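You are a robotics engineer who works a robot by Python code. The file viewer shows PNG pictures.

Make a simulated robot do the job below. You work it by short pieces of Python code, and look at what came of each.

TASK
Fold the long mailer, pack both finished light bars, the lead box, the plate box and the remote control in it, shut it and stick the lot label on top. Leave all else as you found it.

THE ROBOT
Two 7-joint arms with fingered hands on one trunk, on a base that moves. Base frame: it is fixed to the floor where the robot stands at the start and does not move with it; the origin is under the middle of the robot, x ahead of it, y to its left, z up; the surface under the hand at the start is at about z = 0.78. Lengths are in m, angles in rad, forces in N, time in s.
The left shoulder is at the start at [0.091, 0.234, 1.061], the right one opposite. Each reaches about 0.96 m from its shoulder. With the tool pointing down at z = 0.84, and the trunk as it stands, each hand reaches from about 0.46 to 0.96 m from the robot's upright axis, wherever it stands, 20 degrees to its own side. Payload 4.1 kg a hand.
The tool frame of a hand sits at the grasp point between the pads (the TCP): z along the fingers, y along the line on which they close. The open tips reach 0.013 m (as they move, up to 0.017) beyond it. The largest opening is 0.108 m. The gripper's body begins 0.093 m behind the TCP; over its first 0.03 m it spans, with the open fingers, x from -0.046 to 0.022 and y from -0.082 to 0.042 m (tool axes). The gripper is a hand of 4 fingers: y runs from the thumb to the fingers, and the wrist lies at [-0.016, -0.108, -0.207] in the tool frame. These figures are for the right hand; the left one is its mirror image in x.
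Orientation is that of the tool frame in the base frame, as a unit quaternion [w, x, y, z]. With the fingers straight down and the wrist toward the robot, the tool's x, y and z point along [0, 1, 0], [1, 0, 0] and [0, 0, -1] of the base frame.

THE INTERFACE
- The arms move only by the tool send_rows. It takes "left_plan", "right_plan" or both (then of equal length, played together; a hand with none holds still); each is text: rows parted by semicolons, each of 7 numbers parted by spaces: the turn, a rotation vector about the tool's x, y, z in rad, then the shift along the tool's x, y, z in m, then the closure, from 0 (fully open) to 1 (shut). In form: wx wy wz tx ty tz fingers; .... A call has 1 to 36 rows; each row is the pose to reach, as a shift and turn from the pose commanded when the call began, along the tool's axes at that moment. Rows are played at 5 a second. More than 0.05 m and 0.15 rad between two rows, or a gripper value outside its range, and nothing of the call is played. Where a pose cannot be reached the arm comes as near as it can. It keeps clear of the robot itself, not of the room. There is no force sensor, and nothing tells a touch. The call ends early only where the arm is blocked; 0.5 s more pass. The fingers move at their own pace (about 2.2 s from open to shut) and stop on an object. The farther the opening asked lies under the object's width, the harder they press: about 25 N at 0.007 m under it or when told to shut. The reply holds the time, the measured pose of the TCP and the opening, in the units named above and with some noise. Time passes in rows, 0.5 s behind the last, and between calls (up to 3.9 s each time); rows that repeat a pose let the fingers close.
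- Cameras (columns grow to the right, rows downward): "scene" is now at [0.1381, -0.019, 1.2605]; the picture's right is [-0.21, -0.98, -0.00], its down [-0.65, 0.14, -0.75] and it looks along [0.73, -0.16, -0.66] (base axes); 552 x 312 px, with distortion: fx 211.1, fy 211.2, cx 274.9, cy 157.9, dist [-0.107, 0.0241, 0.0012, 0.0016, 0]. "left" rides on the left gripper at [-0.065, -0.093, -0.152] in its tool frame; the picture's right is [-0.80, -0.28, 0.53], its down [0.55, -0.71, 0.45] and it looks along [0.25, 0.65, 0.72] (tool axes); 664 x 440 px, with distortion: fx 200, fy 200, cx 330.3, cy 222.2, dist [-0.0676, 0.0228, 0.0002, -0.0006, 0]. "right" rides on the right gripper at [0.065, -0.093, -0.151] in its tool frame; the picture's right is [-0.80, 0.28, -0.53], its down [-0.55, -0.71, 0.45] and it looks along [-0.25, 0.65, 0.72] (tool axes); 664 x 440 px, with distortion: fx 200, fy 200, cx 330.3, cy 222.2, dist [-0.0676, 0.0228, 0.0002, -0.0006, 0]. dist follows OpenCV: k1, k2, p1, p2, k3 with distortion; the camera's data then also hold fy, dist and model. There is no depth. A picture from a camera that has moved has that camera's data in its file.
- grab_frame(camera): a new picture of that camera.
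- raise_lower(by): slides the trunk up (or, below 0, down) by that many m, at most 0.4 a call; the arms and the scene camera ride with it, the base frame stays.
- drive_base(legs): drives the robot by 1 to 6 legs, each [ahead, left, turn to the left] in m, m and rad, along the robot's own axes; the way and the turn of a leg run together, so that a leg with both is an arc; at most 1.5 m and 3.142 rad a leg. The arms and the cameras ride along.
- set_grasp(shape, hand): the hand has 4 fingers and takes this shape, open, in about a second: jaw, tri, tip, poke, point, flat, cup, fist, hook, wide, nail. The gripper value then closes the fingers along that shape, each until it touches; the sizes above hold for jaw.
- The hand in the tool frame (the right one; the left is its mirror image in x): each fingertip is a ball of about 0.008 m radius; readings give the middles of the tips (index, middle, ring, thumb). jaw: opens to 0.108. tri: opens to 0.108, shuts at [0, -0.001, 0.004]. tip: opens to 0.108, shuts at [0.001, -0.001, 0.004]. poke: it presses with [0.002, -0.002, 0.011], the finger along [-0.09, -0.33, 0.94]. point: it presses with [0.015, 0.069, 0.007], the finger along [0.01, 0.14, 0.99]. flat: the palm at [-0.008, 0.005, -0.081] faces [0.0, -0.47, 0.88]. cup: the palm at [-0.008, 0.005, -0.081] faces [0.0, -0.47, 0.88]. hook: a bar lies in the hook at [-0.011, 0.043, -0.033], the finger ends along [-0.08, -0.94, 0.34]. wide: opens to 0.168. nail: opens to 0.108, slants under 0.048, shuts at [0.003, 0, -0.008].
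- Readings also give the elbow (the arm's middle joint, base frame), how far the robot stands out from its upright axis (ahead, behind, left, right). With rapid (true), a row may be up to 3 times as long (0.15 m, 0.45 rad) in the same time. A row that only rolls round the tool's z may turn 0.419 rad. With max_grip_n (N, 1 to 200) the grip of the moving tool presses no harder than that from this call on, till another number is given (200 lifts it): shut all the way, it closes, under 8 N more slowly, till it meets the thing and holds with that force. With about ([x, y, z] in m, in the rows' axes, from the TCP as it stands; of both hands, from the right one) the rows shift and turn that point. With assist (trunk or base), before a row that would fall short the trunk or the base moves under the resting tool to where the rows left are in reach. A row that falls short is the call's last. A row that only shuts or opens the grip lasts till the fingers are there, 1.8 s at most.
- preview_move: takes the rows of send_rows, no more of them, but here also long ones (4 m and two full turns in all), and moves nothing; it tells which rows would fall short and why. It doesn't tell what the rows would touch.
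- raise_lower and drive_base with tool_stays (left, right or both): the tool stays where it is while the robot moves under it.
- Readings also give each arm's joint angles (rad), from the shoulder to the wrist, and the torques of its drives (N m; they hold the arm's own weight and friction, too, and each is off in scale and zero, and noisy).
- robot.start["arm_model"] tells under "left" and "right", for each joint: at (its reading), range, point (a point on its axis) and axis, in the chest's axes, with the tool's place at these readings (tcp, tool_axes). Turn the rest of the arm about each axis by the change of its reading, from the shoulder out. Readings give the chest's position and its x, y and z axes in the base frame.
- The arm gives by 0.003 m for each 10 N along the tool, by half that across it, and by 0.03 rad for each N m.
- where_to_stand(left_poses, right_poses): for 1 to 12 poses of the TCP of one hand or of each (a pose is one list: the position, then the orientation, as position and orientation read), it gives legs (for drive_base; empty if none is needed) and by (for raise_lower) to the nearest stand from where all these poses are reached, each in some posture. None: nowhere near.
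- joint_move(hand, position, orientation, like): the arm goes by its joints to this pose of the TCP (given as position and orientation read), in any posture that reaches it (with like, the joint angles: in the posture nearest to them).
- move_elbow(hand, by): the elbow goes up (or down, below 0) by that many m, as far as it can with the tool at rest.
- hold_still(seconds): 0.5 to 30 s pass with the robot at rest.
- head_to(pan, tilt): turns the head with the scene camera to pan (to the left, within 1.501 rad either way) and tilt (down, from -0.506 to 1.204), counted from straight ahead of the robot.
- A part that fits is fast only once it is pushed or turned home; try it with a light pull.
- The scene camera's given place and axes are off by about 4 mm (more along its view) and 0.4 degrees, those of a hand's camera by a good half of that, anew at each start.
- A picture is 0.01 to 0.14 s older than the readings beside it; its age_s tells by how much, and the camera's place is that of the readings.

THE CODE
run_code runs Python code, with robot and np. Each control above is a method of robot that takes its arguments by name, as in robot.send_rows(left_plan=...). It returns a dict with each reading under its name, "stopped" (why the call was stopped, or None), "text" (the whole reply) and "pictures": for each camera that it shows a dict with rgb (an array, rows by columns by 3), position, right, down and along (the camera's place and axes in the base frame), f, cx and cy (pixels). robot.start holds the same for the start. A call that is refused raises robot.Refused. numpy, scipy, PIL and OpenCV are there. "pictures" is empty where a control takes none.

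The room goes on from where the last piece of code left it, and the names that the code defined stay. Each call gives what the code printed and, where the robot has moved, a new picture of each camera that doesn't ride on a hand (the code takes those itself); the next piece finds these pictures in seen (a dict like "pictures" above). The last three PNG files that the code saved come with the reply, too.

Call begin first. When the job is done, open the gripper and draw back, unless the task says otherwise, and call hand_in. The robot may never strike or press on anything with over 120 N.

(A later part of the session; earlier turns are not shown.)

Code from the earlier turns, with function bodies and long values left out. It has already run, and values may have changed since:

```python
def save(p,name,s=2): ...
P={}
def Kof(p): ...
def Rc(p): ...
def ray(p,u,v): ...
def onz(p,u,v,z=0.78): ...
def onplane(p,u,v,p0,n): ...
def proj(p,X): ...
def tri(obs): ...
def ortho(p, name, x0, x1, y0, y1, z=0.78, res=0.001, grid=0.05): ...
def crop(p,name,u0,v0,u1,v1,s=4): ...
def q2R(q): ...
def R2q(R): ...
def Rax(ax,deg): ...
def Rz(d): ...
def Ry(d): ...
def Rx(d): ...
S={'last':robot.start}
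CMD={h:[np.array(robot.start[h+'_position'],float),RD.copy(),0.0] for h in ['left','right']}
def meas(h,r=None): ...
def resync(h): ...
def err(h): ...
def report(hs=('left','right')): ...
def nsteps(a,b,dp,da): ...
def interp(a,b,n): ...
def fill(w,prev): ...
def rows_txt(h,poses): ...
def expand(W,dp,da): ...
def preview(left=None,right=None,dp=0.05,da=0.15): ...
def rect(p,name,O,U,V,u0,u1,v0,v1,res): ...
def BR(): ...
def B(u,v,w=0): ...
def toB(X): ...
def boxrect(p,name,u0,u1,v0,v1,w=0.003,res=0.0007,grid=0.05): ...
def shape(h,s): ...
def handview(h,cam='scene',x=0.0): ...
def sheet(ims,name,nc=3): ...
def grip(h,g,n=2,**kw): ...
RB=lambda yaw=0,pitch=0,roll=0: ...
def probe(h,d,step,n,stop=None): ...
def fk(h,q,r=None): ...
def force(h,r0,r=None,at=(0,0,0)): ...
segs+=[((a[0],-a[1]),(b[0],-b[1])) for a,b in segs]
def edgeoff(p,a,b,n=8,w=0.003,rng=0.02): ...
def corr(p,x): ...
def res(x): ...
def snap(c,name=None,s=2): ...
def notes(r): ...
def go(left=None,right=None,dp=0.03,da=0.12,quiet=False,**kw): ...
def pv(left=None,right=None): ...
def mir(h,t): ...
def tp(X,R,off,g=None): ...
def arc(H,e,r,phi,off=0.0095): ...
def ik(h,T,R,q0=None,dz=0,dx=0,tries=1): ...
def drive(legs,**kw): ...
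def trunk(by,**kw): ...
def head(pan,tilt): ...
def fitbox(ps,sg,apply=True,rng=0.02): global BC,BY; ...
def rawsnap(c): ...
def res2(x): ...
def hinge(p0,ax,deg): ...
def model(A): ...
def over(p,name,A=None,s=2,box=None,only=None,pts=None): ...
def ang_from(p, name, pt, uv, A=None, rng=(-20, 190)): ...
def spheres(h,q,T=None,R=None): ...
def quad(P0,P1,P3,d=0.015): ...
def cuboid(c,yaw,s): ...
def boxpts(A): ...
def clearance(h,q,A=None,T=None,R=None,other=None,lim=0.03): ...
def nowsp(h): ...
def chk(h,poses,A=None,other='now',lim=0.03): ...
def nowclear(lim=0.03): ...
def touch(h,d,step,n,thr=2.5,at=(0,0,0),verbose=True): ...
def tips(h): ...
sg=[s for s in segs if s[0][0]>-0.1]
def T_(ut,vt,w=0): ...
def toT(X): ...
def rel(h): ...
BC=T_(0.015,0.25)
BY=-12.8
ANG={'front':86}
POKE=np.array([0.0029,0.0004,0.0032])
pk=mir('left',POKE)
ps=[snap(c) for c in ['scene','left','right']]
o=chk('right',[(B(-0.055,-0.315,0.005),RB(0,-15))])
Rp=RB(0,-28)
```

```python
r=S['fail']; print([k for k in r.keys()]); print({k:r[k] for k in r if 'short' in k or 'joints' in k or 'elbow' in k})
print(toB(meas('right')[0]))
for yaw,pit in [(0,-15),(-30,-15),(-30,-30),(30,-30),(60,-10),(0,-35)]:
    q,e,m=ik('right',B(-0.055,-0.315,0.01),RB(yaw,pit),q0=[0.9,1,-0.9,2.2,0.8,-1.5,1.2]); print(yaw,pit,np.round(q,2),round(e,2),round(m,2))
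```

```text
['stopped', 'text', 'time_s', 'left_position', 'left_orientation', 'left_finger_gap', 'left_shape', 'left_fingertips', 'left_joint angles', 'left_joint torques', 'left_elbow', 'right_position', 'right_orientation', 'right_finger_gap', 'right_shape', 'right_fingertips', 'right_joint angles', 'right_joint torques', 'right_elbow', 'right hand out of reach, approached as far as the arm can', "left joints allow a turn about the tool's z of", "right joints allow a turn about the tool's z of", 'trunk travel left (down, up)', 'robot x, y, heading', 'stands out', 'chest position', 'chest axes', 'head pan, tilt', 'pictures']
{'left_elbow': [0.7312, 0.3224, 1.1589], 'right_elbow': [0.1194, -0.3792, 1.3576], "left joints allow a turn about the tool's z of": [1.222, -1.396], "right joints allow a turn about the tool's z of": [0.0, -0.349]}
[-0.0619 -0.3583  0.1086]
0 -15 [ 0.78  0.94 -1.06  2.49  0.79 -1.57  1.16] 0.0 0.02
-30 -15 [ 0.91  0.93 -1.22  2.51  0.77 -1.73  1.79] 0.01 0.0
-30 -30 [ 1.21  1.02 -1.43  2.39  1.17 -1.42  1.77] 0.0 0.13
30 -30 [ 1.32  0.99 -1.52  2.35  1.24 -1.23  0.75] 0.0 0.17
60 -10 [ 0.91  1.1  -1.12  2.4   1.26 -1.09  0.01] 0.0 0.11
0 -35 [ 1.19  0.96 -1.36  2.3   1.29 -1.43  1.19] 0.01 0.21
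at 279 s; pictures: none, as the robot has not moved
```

```python
STD=set(robot.start.keys())
def notes(r):
    keys=set(r.keys()); return [l for l in r['text'].split('\n') if l.split(':')[0] not in keys]+['short: %s %s'%(k,r[k]) if 'out of reach' in k else '%s %s'%(k,r[k]) for k in r if k not in STD and 'joints allow' not in k]
def elbow(h,by):
    r=robot.move_elbow(hand=h,by=by); S['last']=r; print(notes(r),r[h+'_elbow'],r[h+'_joint angles'])
trunk(0.05)
go(right=[(B(-0.055,-0.35,0.09),RB(0,-32))])
elbow('right',-0.2)
go(right=[(B(-0.055,-0.315,0.07),RB(0,-32)),(B(-0.055,-0.315,0.025),RB(0,-32))])
go(left=[tp(B(0.415,0.07,0.08),Rp,pk),tp(B(0.415,0.07,0.015),Rp,pk)]); nowclear()
print(tips('left'),tips('right'))
```

```text
[] None [0.1423, 0.1571, 1.1478]
right pos [ 0.3993 -0.2558  0.8709] err mm [-1.1  2.4  0.9] deg [ 0.2 -0.1 -0.2] gap 0.0004 q [ 2.09  0.88 -2.42  2.34  1.37 -0.57  1.32]
[] [0.1263, -0.4582, 1.167] [1.295, 1.098, -1.415, 2.353, 1.326, -1.333, 1.155]
right pos [ 0.4106 -0.2238  0.8043] err mm [ 1.1  0.6 -0.7] deg [ 0.1 -0.1 -0.1] gap 0.0004 q [ 1.19  0.96 -1.49  2.31  1.14 -1.32  1.24]
left pos [0.9643 0.0276 0.798 ] err mm [-0.3 -1.4 -0. ] deg [-0.2  0.   0.2] gap 0.0 q [ 1.24  0.95 -1.48  1.15  1.52 -1.12  0.88]
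left {}
right {}
[[0.415  0.069  0.0154]
 [0.4356 0.0813 0.0652]
 [0.4373 0.0982 0.0742]
 [0.4339 0.0662 0.0581]] [[-0.0524 -0.3062  0.0179]
 [-0.0546 -0.3238  0.0212]
 [-0.0509 -0.3421  0.0224]
 [-0.0581 -0.3132  0.0248]]
at 286 s; pictures: scene
```

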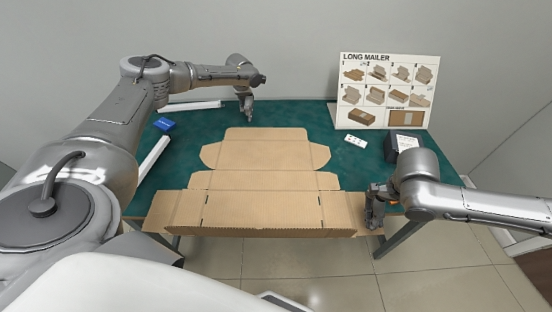

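```python
r0=S['last']
go(right=[(B(-0.055,-0.315,0.012),)],dp=0.002); print(force('right',r0),tips('right')[0])
over(snap('scene'),'scene.png',s=3); over(snap('left'),'left.png');
```

```text
right pos [ 0.41   -0.2227  0.7937] err mm [0.5 1.7 1.7] deg [ 0.2 -0.1 -0. ] gap 0.0004 q [ 1.16  0.95 -1.51  2.28  1.1  -1.31  1.24]
[-0.3     0.9341  3.9248] [-0.0536 -0.3038  0.0081]
at 288 s; pictures: scene, scene.png, left.png
```

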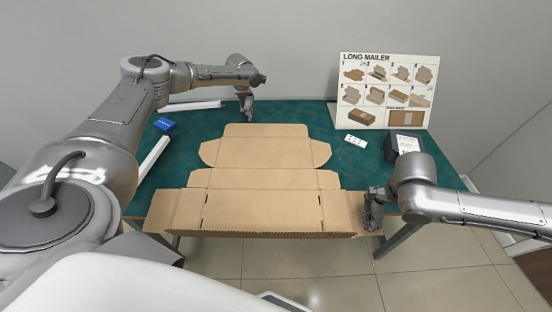

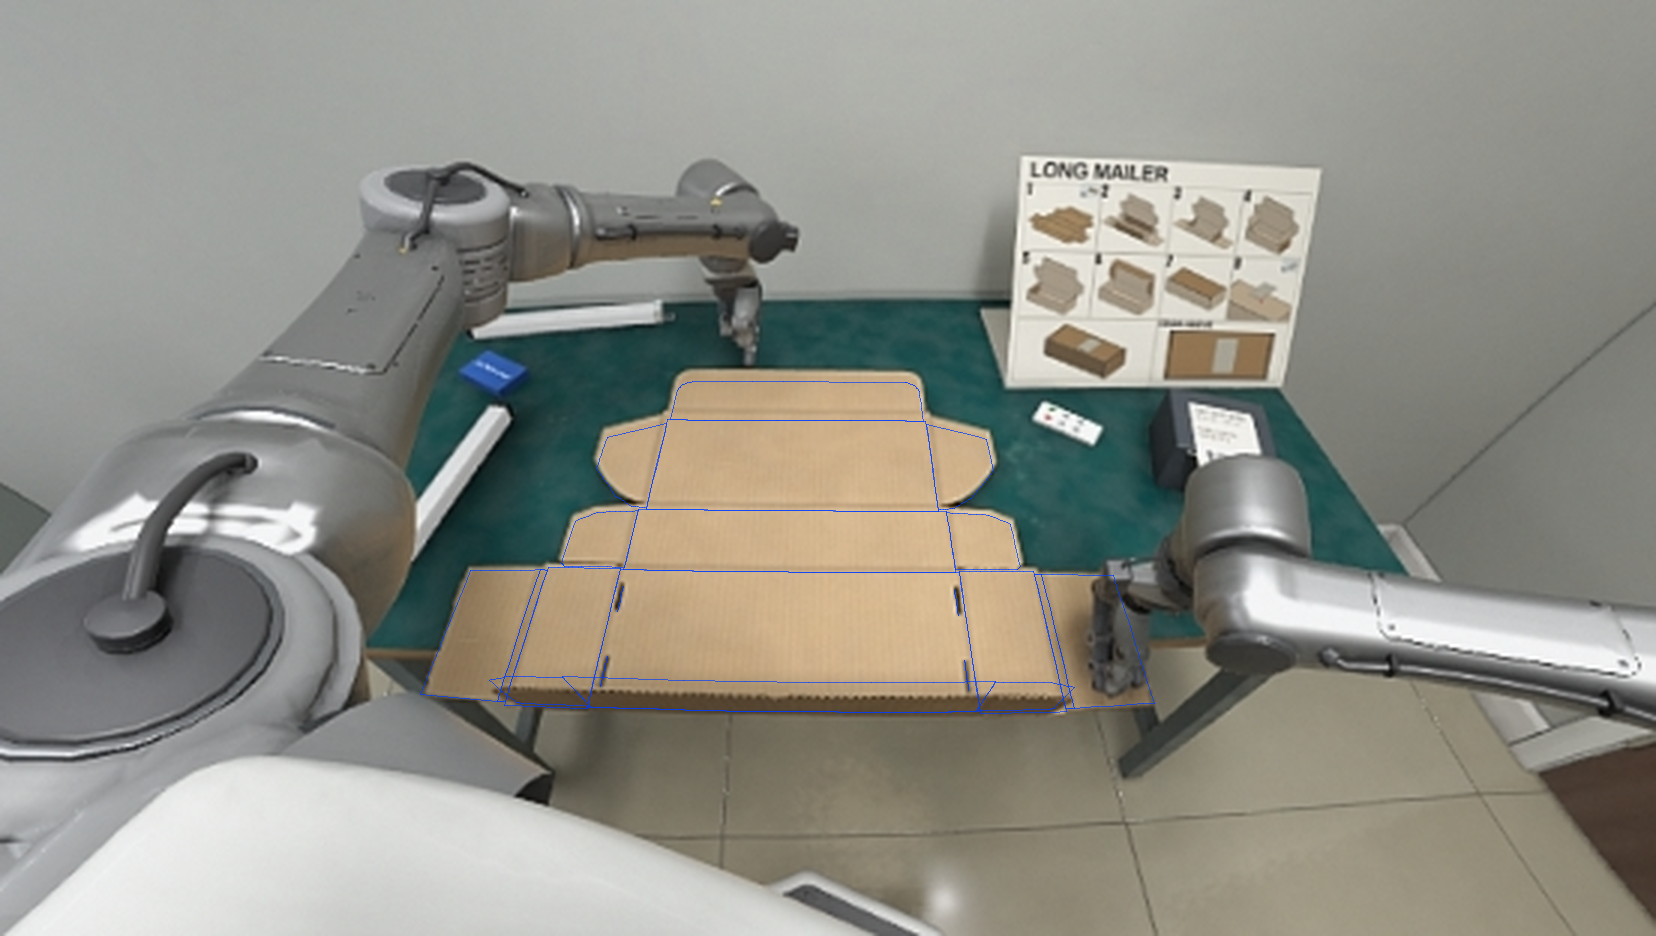

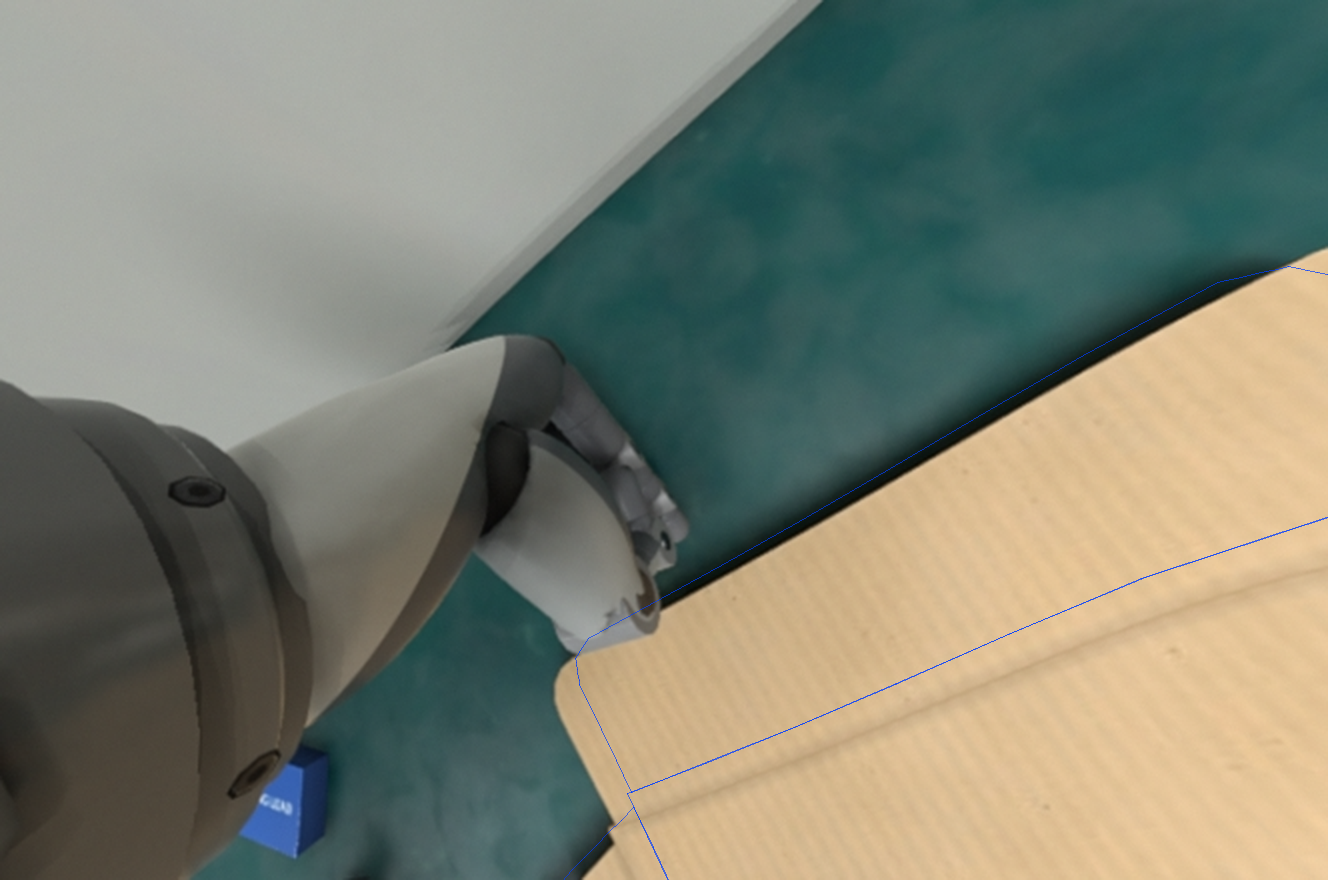

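```python
def edge_h(p,uv,u0,pivot=0.0):
    # where the ray through uv meets the circle of radius u0-pivot about the v axis at u=pivot
    o,d=ray(p,*uv); o=toB(o); d=d@BR(); t=np.linspace(0.05,1.2,3000); X=o+t[:,None]*d; X=X[X[:,2]>-0.005]
    k=np.abs(np.hypot(X[:,0]-pivot,X[:,2])-(u0-pivot)).argmin(); return X[k]
print(edge_h(P['scene'],(750/3,370/3),0.389))
go(right=[(B(-0.055,-0.315,0.0100),)],dp=0.002)
p=snap('scene'); crop(p,'scene.png',200,90,340,170,8)
col=p['rgb'][110:135,262,0].astype(float); k=np.argmax(col>120); vv=110+k-(col[k]-120)/(col[k]-col[k-1]); X=edge_h(p,(262,vv),0.389); print(vv,X)
if X[2]>0.021:
    go(left=[tp(B(0.41,0.07,0.011),Rp,pk),tp(B(0.374,0.07,0.011),Rp,pk)],dp=0.004); print(tips('left')[0])
over(snap('left'),'left.png');
```

```text
[-0.055  -0.0027  0.3852]
right pos [ 0.4098 -0.2232  0.7916] err mm [0.3 1.2 1.6] deg [ 0.1 -0.1 -0.2] gap 0.0004 q [ 1.16  0.94 -1.51  2.28  1.09 -1.31  1.24]
119.81395348837209 [0.3868 0.0142 0.0411]
left pos [0.924  0.0407 0.7966] err mm [-1.   1.1  2.6] deg [-0.2  0.2  0.2] gap 0.0 q [ 1.22  1.05 -1.49  1.4   1.45 -1.1   1.04]
[0.3727 0.0713 0.014 ]
at 292 s; pictures: scene, scene.png, left.png
```

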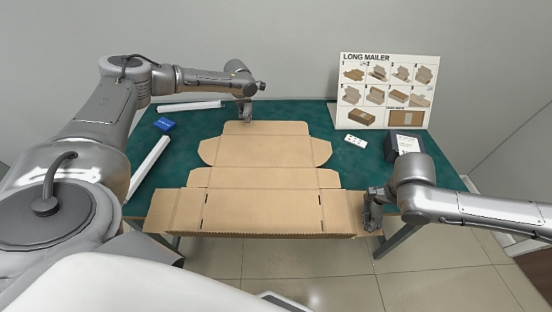

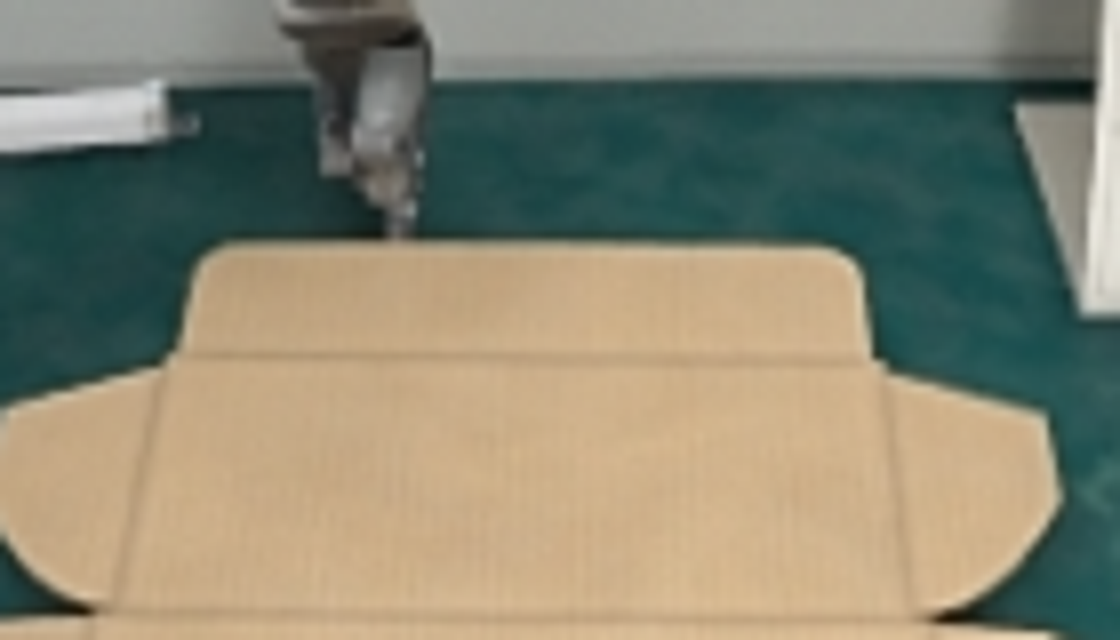

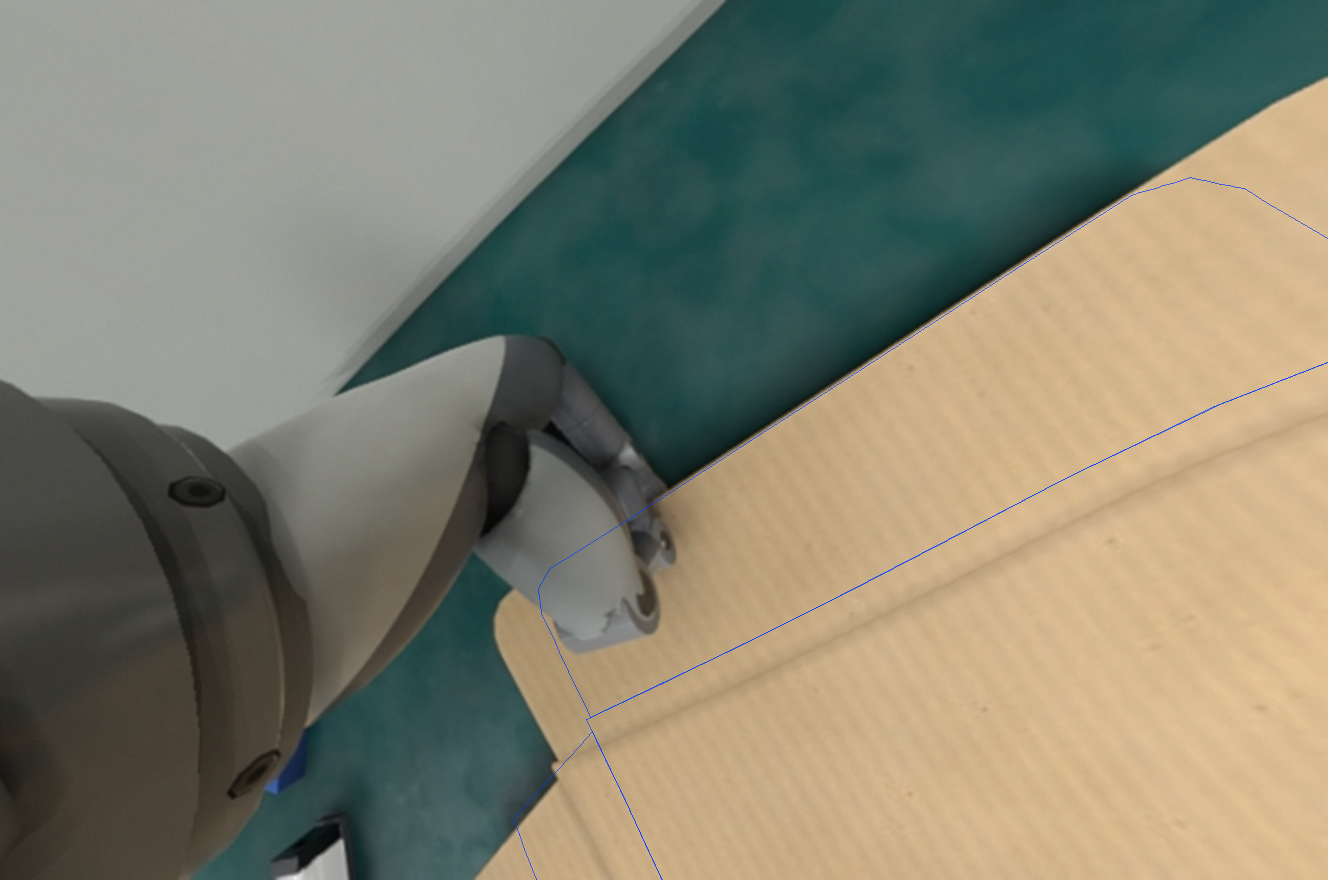

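```python
go(right=[(B(-0.055,-0.315,0.02),)],dp=0.002,quiet=True)
path=[(B(-0.04,-0.315,0.09),RB(0,-32)),(B(0.06,-0.22,0.14),RB(10,-15)),(B(0.2,-0.06,0.10),RB(20,10)),(B(0.25,-0.03,0.05),RB(20,15))]
o=chk('right',path+[(B(0.25,-0.03,0.008),)])
Ht=(0.311,0.07,0.0015)
chk('left',[tp(arc(Ht,(1,0,0),0.064,a),RB(0,pt),pk) for a,pt in [(45,-28),(80,-15),(105,-5)]],other=o)
go(right=path); nowclear()
go(right=[(B(0.25,-0.03,0.007),)],dp=0.005)
ps=[snap(c) for c in ['scene','left','right']]
fitbox(ps,[s for s in segs if -0.1<s[0][0]<0.3]); ANG['tuck']=20
over(P['right'],'right.png'); over(P['left'],'left.png'); print(tips('left')[0])
```

```text
0 ikerr 0.0 margin 0.21 [ 1.4  1.  -1.6  2.3  1.3 -1.3  1.2] {}
1 ikerr 0.0 margin 0.30 [ 1.5  0.8 -1.5  2.2  1.1 -1.2  1.3] {}
2 ikerr 0.0 margin 0.72 [ 1.3  0.3 -1.4  1.8  0.5 -1.1  1.2] {}
3 ikerr 0.0 margin 0.59 [ 1.1  0.2 -1.4  1.5  0.3 -0.9  1.1] {}
4 ikerr 0.0 margin 0.55 [ 1.1  0.1 -1.4  1.4  0.3 -0.9  1.1] {}
0 ikerr 0.0 margin 0.80 [ 1.2  1.1 -1.4  1.5  1.4 -1.2  1.1] {}
1 ikerr 0.0 margin 0.69 [ 1.1  1.2 -1.3  1.8  1.1 -1.2  1.4] {}
2 ikerr 0.0 margin 0.48 [ 1.   1.3 -1.3  2.   0.8 -1.2  1.6] {}
right pos [ 0.7781 -0.0271  0.8312] err mm [0.5 0.5 1.2] deg [-0.   0.  -0.1] gap 0.0004 q [ 1.21  0.21 -1.47  1.54  0.34 -0.9   1.24]
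left {}
right {}
right pos [ 0.7765 -0.0273  0.7956] err mm [-1.1  0.3  8.6] deg [ 0.1 -0.2  0. ] gap 0.0004 q [ 1.16  0.18 -1.5   1.47  0.27 -0.84  1.25]
fit n 99 du,dv mm [-9.6472 -1.2645] deg 0.04483121616029188 rms 0.9894523460310115
[0.386  0.0735 0.0096]
at 300 s; pictures: scene, right.png, left.png
```

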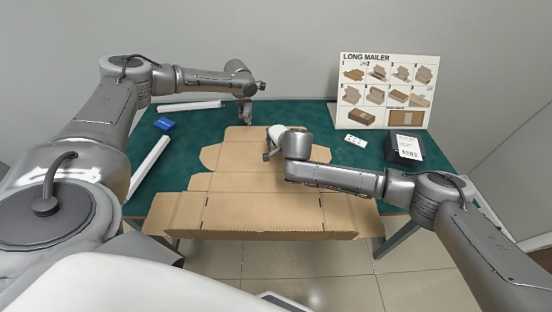

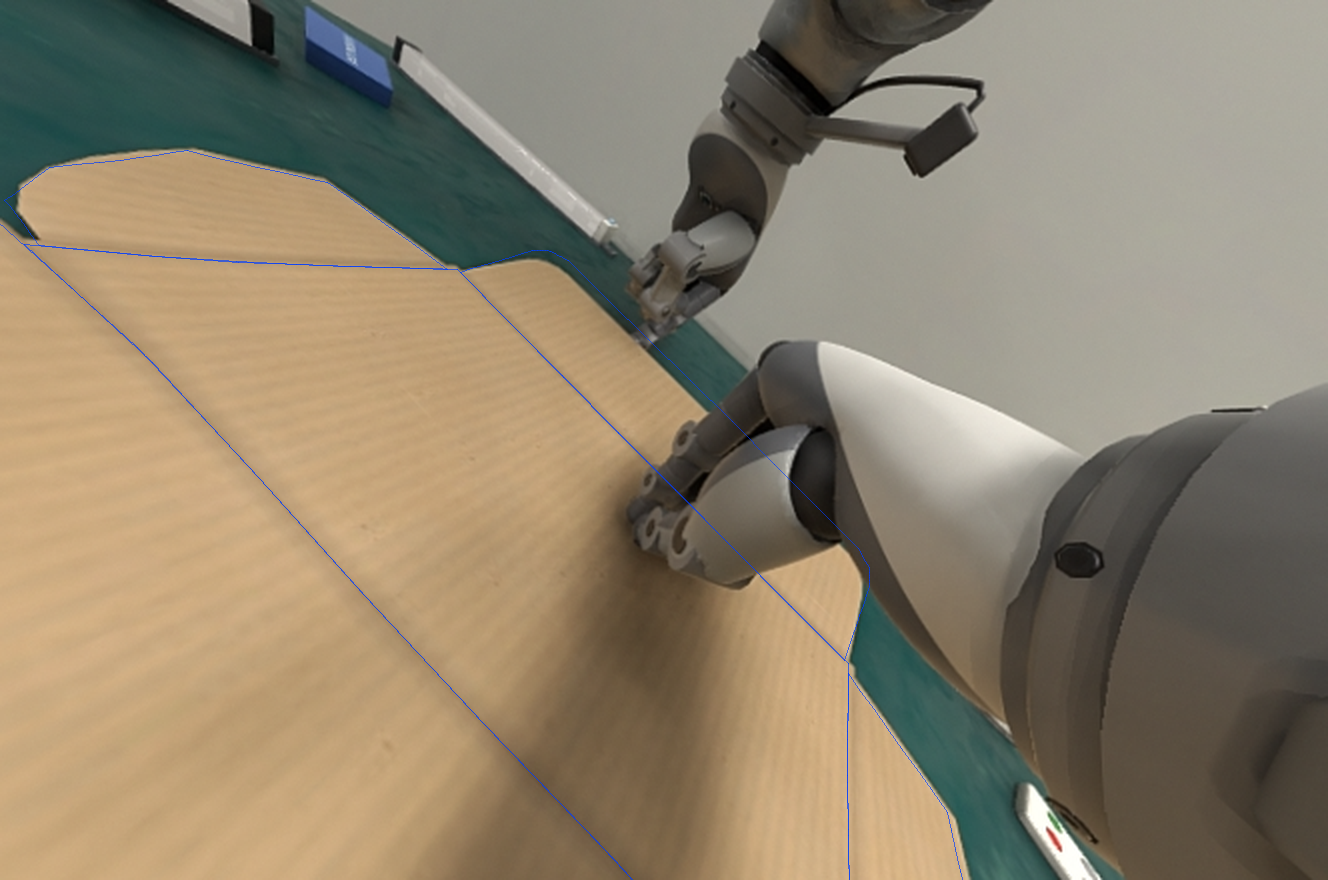

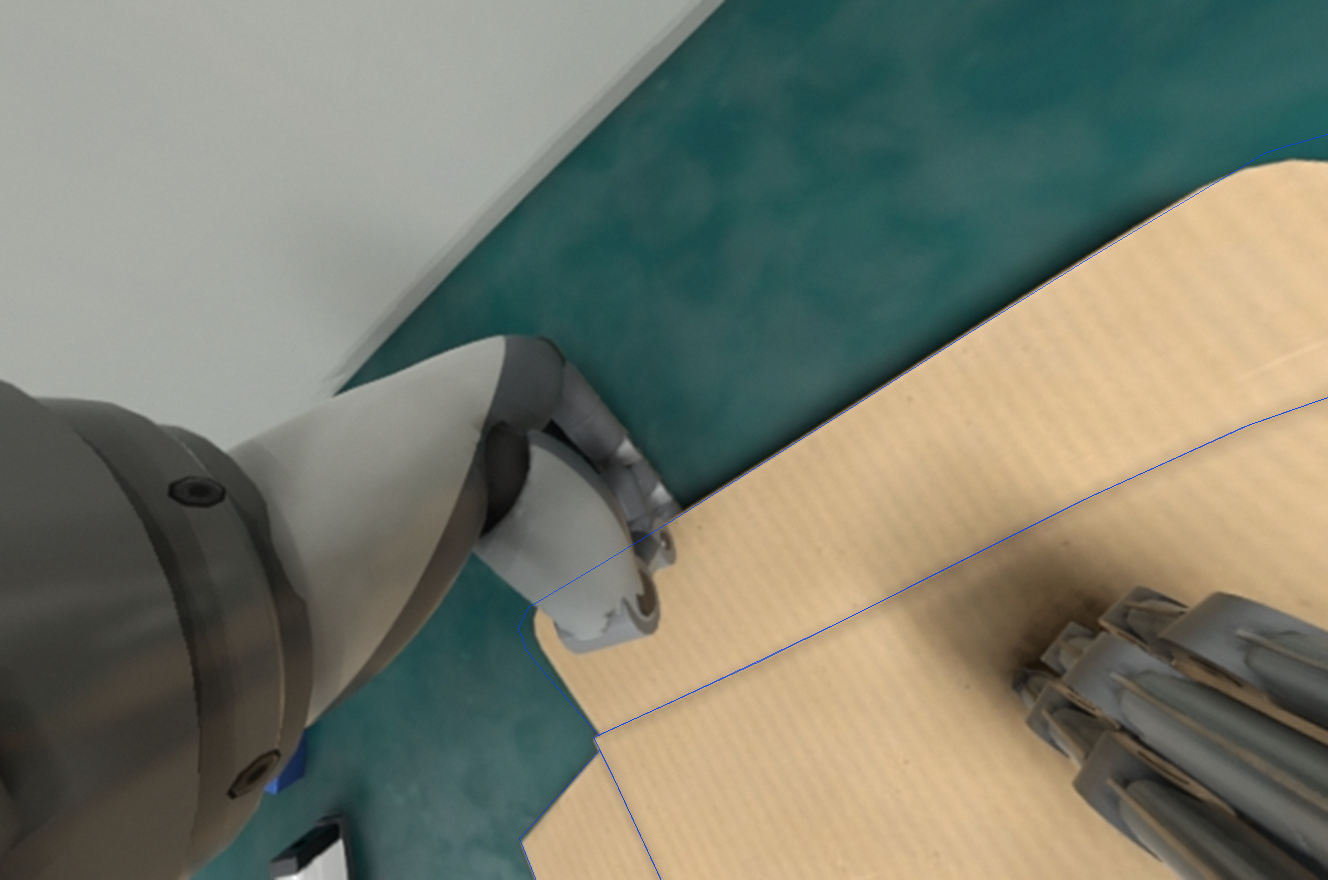

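```python
Ht=(0.311,0.072,0.0015); ims=[]
go(left=[tp(B(0.375,0.072,0.012),Rp,pk)],dp=0.003,quiet=True)
for a,pt in [(30,-28),(45,-28),(60,-22),(75,-15),(90,-8),(105,-3)]:
    go(left=[tp(arc(Ht,(1,0,0),0.063,a),RB(0,pt),pk)],dp=0.005,quiet=True)
    ANG['tuck']=a; print(a,np.round(tips('left')[0]*1000,1))
    ims.append(over(snap('right'),None,s=2,box=(150,40,430,280),only=['tuck','lid']))
sheet(ims,'seq.png'); over(snap('left'),'left0.png')
go(left=[tp(arc(Ht,(1,0,0),0.063,a),RB(0,pt),pk) for a,pt in [(90,-8),(75,-10),(60,-12)]]+[tp(B(0.38,0.072,0.065),RB(0,-12),pk),tp(B(0.38,0.072,0.12),RB(0,-12),pk)],dp=0.008)
ANG['tuck']=67
over(snap('right'),'right.png');
```

```text
30 [364.9  69.9  31.7]
45 [360.8  71.1  43.1]
60 [348.1  67.6  54.4]
75 [335.8  71.7  63.7]
90 [315.8  71.6  68.6]
105 [301.5  72.9  70.8]
left pos [0.9205 0.0434 0.9048] err mm [-0.4  1.6  1.6] deg [-0.2 -0.   0.1] gap 0.0 q [ 1.29  1.26 -1.47  1.77  1.15 -1.12  1.34]
at 315 s; pictures: scene, seq.png, left0.png, right.png
```

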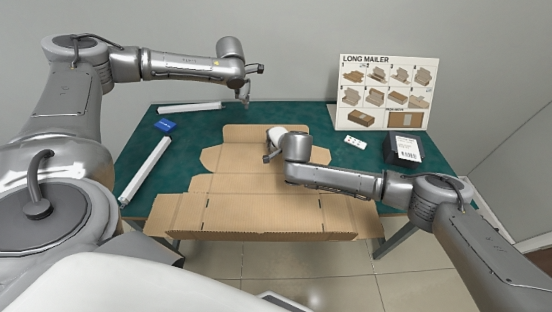

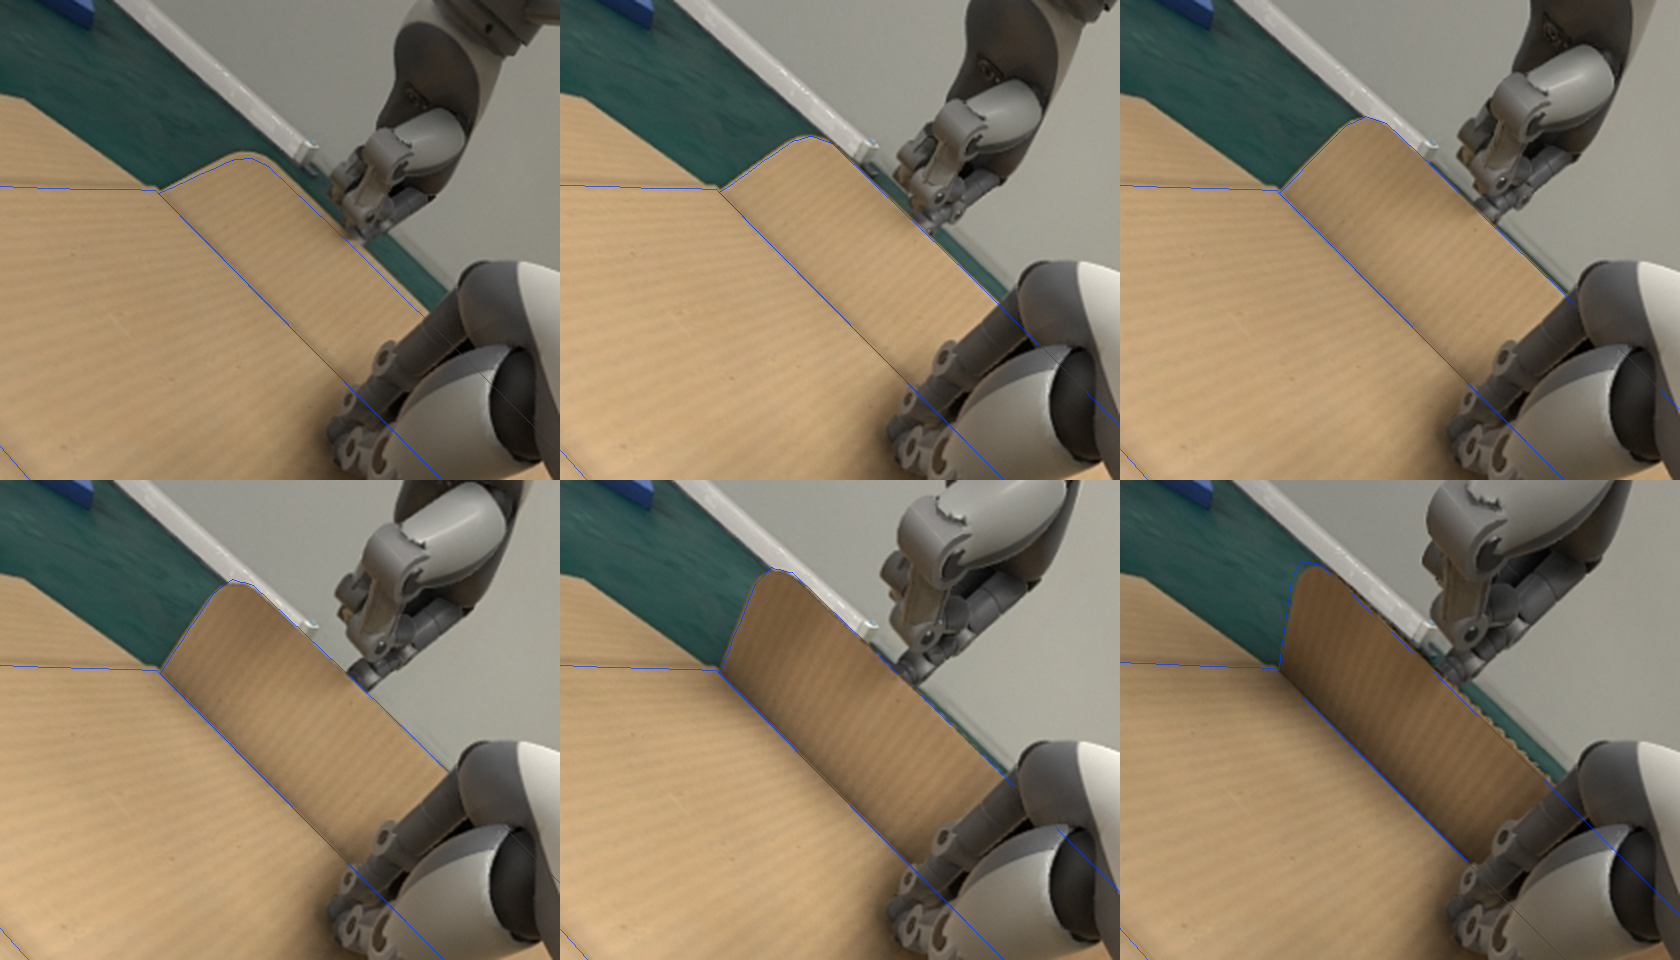

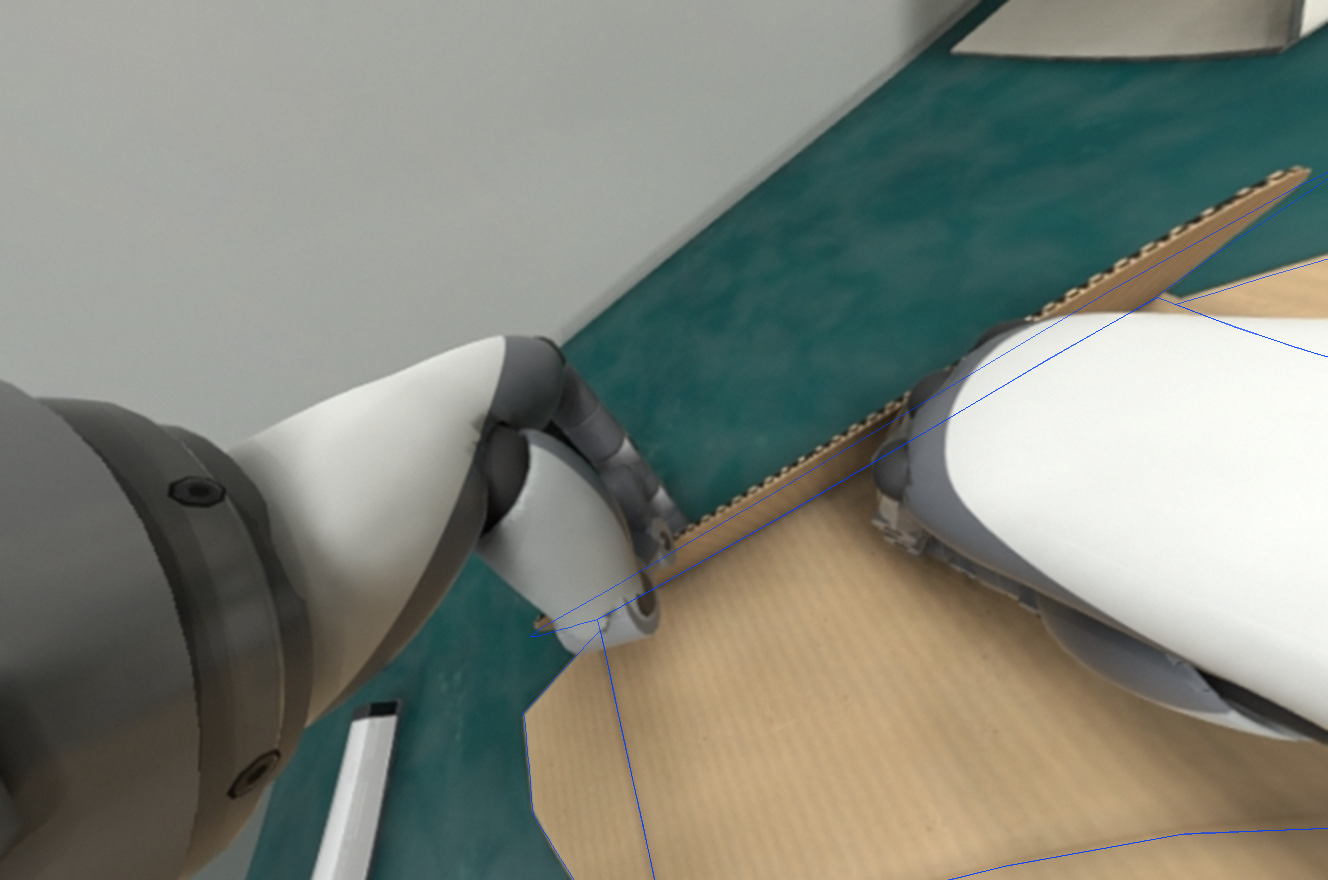

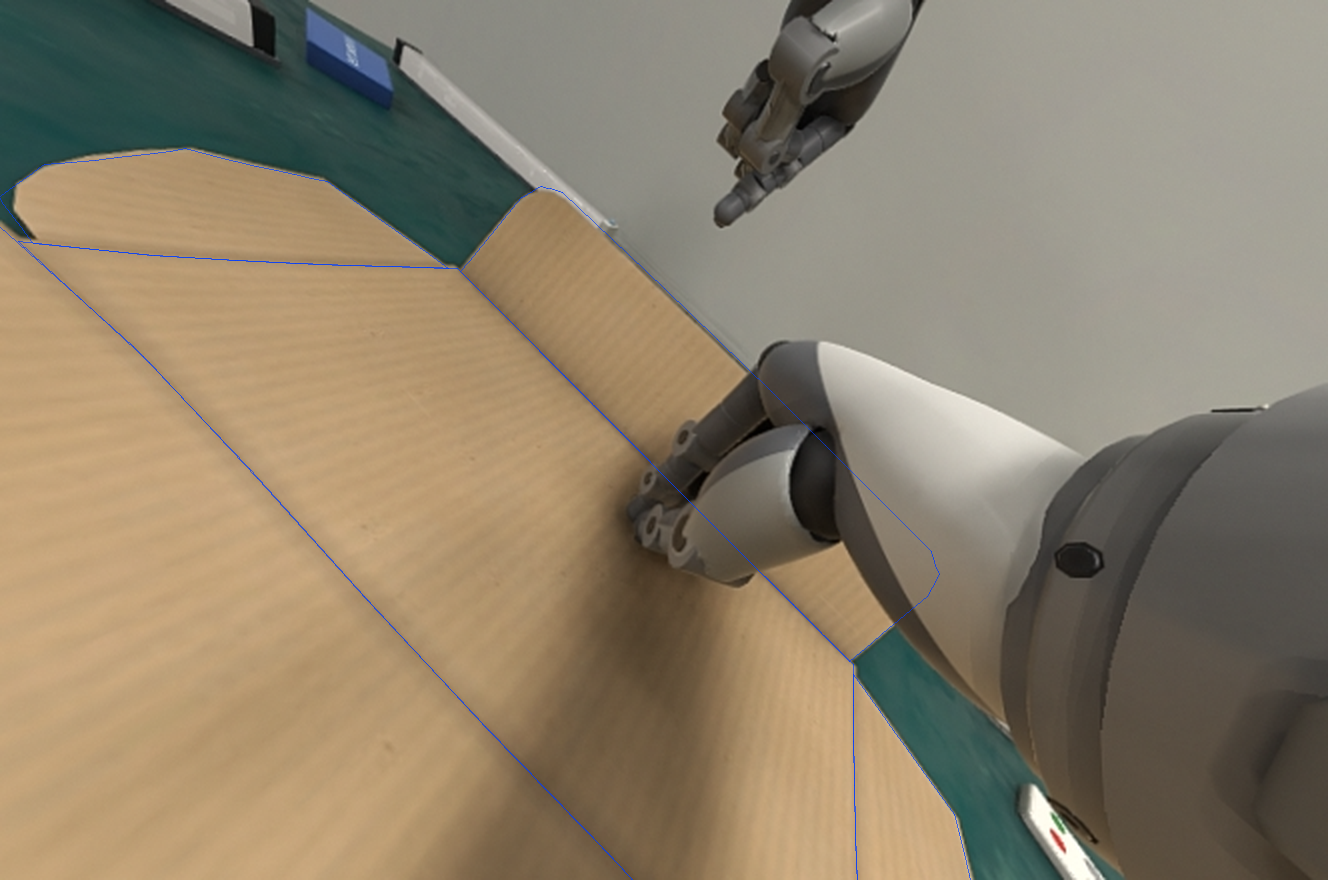

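```python
ANG={'front':86,'tuck':65}
def mp(A,panel,u,v,off=0.0):
    M=model(A)[panel][0]; return BC+BR()@(M@np.array([u,v,0.0015+off,1]))[:3]
shape('left','jaw')
go(right=[(CMD['right'][0]+[0,0,0.02],),(B(0.18,-0.10,0.10),RB(20,10)),(B(0.12,-0.2,0.13),RB(20,0))],quiet=True)
Rg=RB(0,-25); G=mp(ANG,'tuck',0.369,0.02)
go(left=[(G-Rg[:,2]*0.07,Rg,0.5),(G,Rg,0.5)],dp=0.015)
grip('left',1.0,max_grip_n=15); print(tips('left'))
pb,Rb=rel('left'); BC=T_(0.085,0.245); BY=-13.5
pv(left=[(B(*pb),BR()@Rb)])
go(left=[(B(*pb)+[0,0,0.002],BR()@Rb)],dp=0.008,da=0.02)
ps=[snap(c) for c in ['scene','left','right']]
sg2=[s for s in segs if -0.1<s[0][0]<0.3]
fitbox(ps,sg2); print(toT(BC),BY)
over(P['scene'],'scene.png',s=3); over(P['left'],'left.png');
```

```text
left pos [ 0.864  -0.0005  0.836 ] err mm [ 0.5 -0.7  1.9] deg [-0.4  0.1  0.2] gap 0.0535 q [ 1.23  1.08 -1.46  1.66  1.3  -1.16  1.32]
[[0.3381 0.0096 0.0513]
 [0.3378 0.0302 0.0503]
 [0.3406 0.0465 0.0542]
 [0.3247 0.0183 0.0583]]
1 rows: ['every row is in reach']
left pos [ 0.9435 -0.0092  0.8386] err mm [-0.6 -0.4  2.5] deg [-0.4  0.1 -0.1] gap 0.0001 q [ 1.25  0.96 -1.42  1.29  1.4  -1.16  1.06]
fit n 140 du,dv mm [-5.7539  3.8201] deg -0.28751503286160845 rms 3.059215378365565
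[0.0793 0.2489 0.    ] -13.787515032861608
at 327 s; pictures: scene, scene.png, left.png
```

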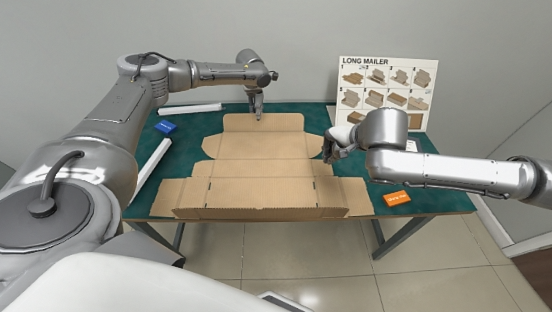

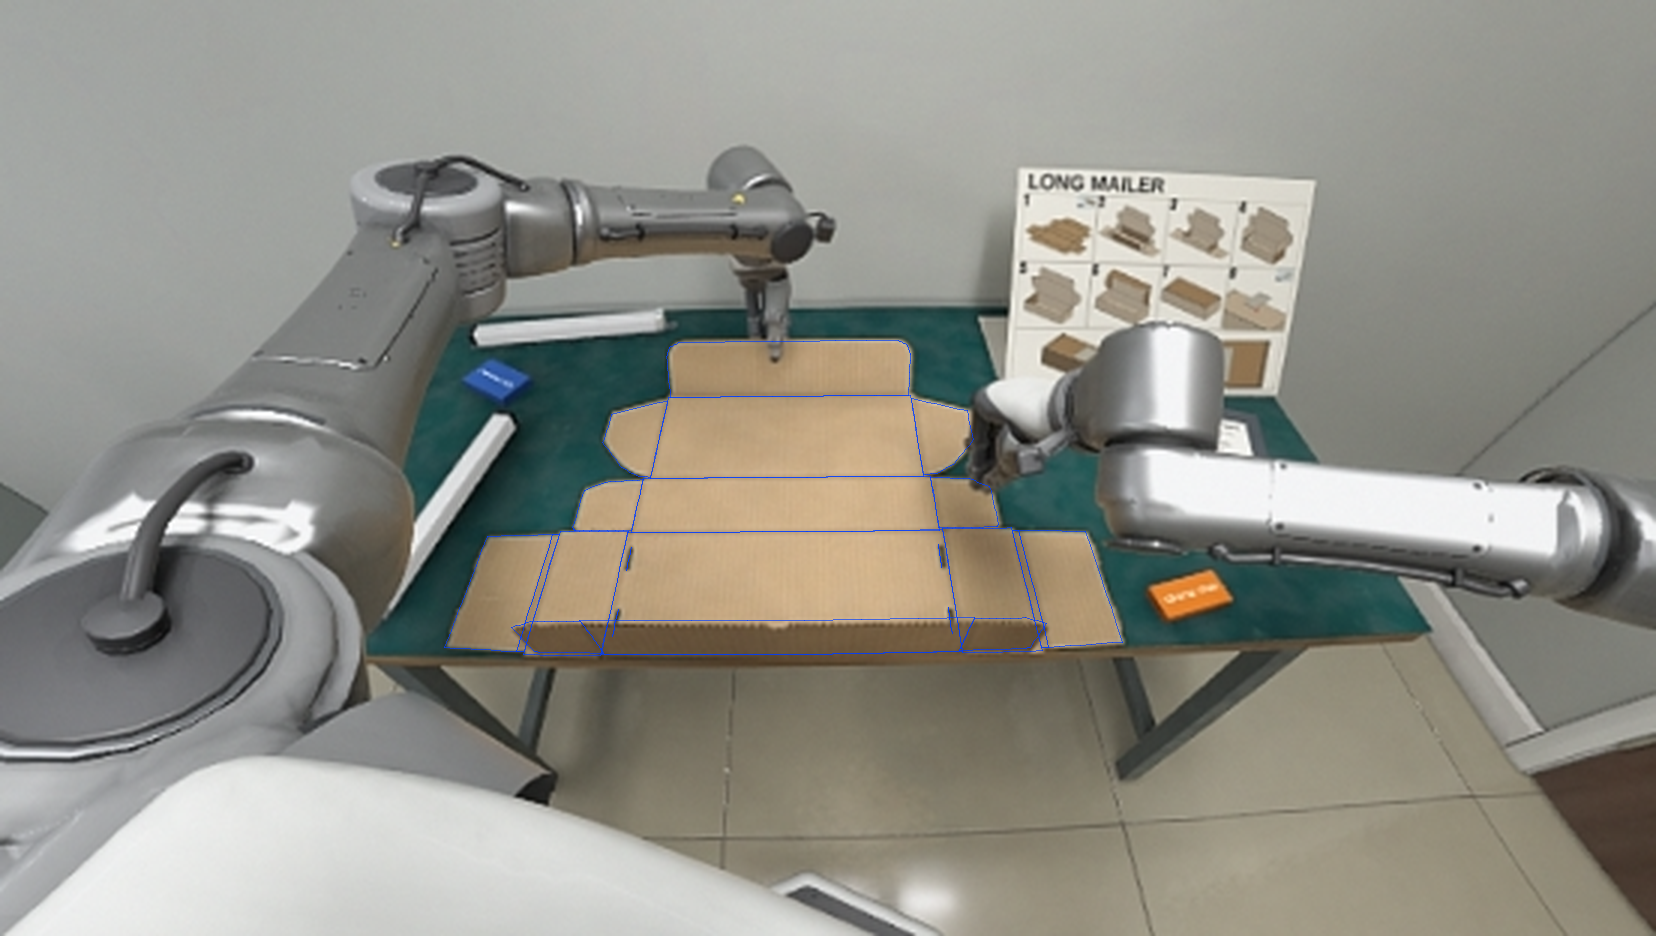

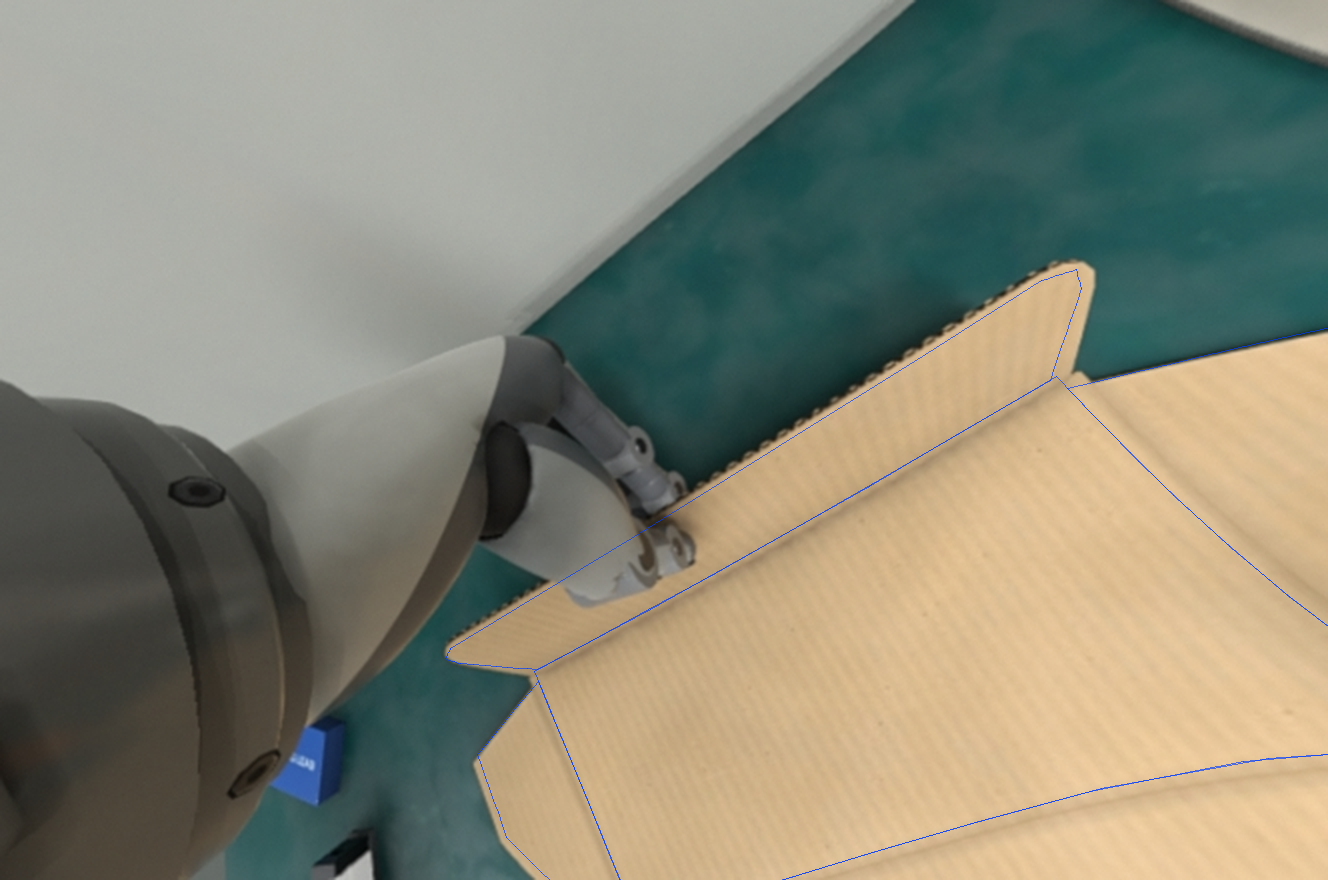

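```python
sg3=[s for s in segs if -0.1<s[0][0]<0.1]
fitbox(ps,sg3)
hold=[(B(0.01,-0.11,0.12),RB(60,0)),(B(0.01,-0.11,0.025),RB(60,0))]
o=chk('right',hold)
G0=toB(CMD['left'][0]); print(G0)
def lidpose(phi,lam,lag):
    A=dict(ANG,back=phi,lid=lam,tuck=65); return (mp(A,'tuck',0.369,G0[1]),RB(0,-25+phi+lam-lag)),A
steps=[(4,2,0),(10,6,2),(20,12,6),(30,14,10),(40,15,14),(50,16,17),(60,17,20)]
ws=[lidpose(*s) for s in steps]
chk('left',[w[0] for w in ws],A=[w[1] for w in ws],other=o)
go(right=hold); go(right=[(B(0.01,-0.11,0.008),)],dp=0.005)
pv(left=[w[0] for w in ws])
```

```text
fit n 78 du,dv mm [-0.8563 -1.406 ] deg -0.09341517520198145 rms 1.3867303257141248
0 ikerr 0.0 margin 0.42 [ 1.3  0.6 -1.4  2.1  1.1 -0.9  0.4] {}
1 ikerr 0.0 margin 0.53 [ 1.   0.5 -1.3  2.   1.  -1.   0.2] {}
[0.342  0.0199 0.0561]
0 ikerr 0.0 margin 0.82 [ 1.2  1.  -1.4  1.5  1.2 -1.2  1.2] {}
1 ikerr 0.0 margin 0.81 [ 1.2  1.1 -1.4  1.7  1.1 -1.2  1.4] {}
2 ikerr 0.0 margin 0.51 [ 1.2  1.2 -1.4  2.   0.8 -1.3  1.6] {}
3 ikerr 0.0 margin 0.30 [ 1.2  1.3 -1.4  2.2  0.7 -1.4  1.8] {}
4 ikerr 0.0 margin 0.13 [ 1.2  1.3 -1.4  2.4  0.5 -1.6  1.9] {}
5 ikerr 0.0 margin 0.00 [ 0.8  1.1 -0.9  2.5  0.2 -1.9  1.6] {}
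6 ikerr 0.0 margin 0.03 [ 0.4 -0.1 -0.2  2.5 -0.7 -1.8  0.2] {'front': ('fore', 25)}
right pos [ 0.5912 -0.0526  0.8038] err mm [ 0.6  2.6 -1.2] deg [-0.1 -0.2 -0.3] gap 0.0004 q [ 1.27  0.55 -1.62  1.98  0.91 -0.67  0.45]
right pos [ 0.5924 -0.0516  0.7958] err mm [1.8 3.6 7.8] deg [ 0.3 -0.5 -0.3] gap 0.0004 q [ 1.25  0.54 -1.63  1.96  0.9  -0.66  0.44]
7 rows: ['every row is in reach']
at 332 s; pictures: scene
```

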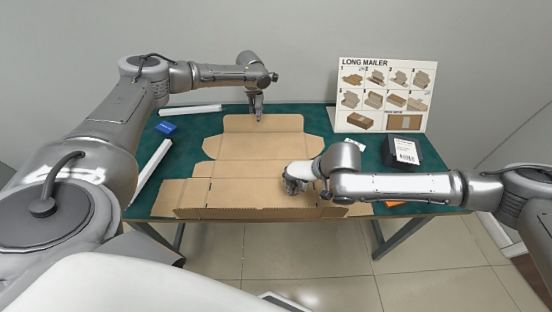

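```python
go(left=[w[0] for w in ws[:5]],dp=0.012); ANG=dict(ws[4][1])
over(snap('right'),'right0.png')
keep={h:list(CMD[h]) for h in CMD}
r=robot.drive_base(legs=[[-0.10,-0.04,0]],tool_stays='both'); S['last']=r; print(notes(r),r['stopped'],r['robot x, y, heading']); report()
over(snap('scene'),'scene.png',s=3);
```

```text
left pos [0.8042 0.025  1.0132] err mm [-0.2 -0.7  4.1] deg [-0.7  0.2  0.3] gap 0.0001 q [ 1.27  1.35 -1.44  2.39  0.53 -1.54  1.9 ]
[] None [0.0353, 0.19, -0.658]
left pos [0.8057 0.0255 1.0127] err mm [ 1.3 -0.2  3.6] deg [-0.1  0.1  0.3] gap 0.0001 q [ 1.3   1.28 -1.45  2.05  0.58 -1.31  1.74]
right pos [ 0.5929 -0.0528  0.7965] err mm [2.3 2.4 8.5] deg [ 0.3 -0.5  0.1] gap 0.0004 q [ 1.4   0.39 -1.65  1.58  1.38 -0.53  0.06]
at 340 s; pictures: scene, right0.png, scene.png
```

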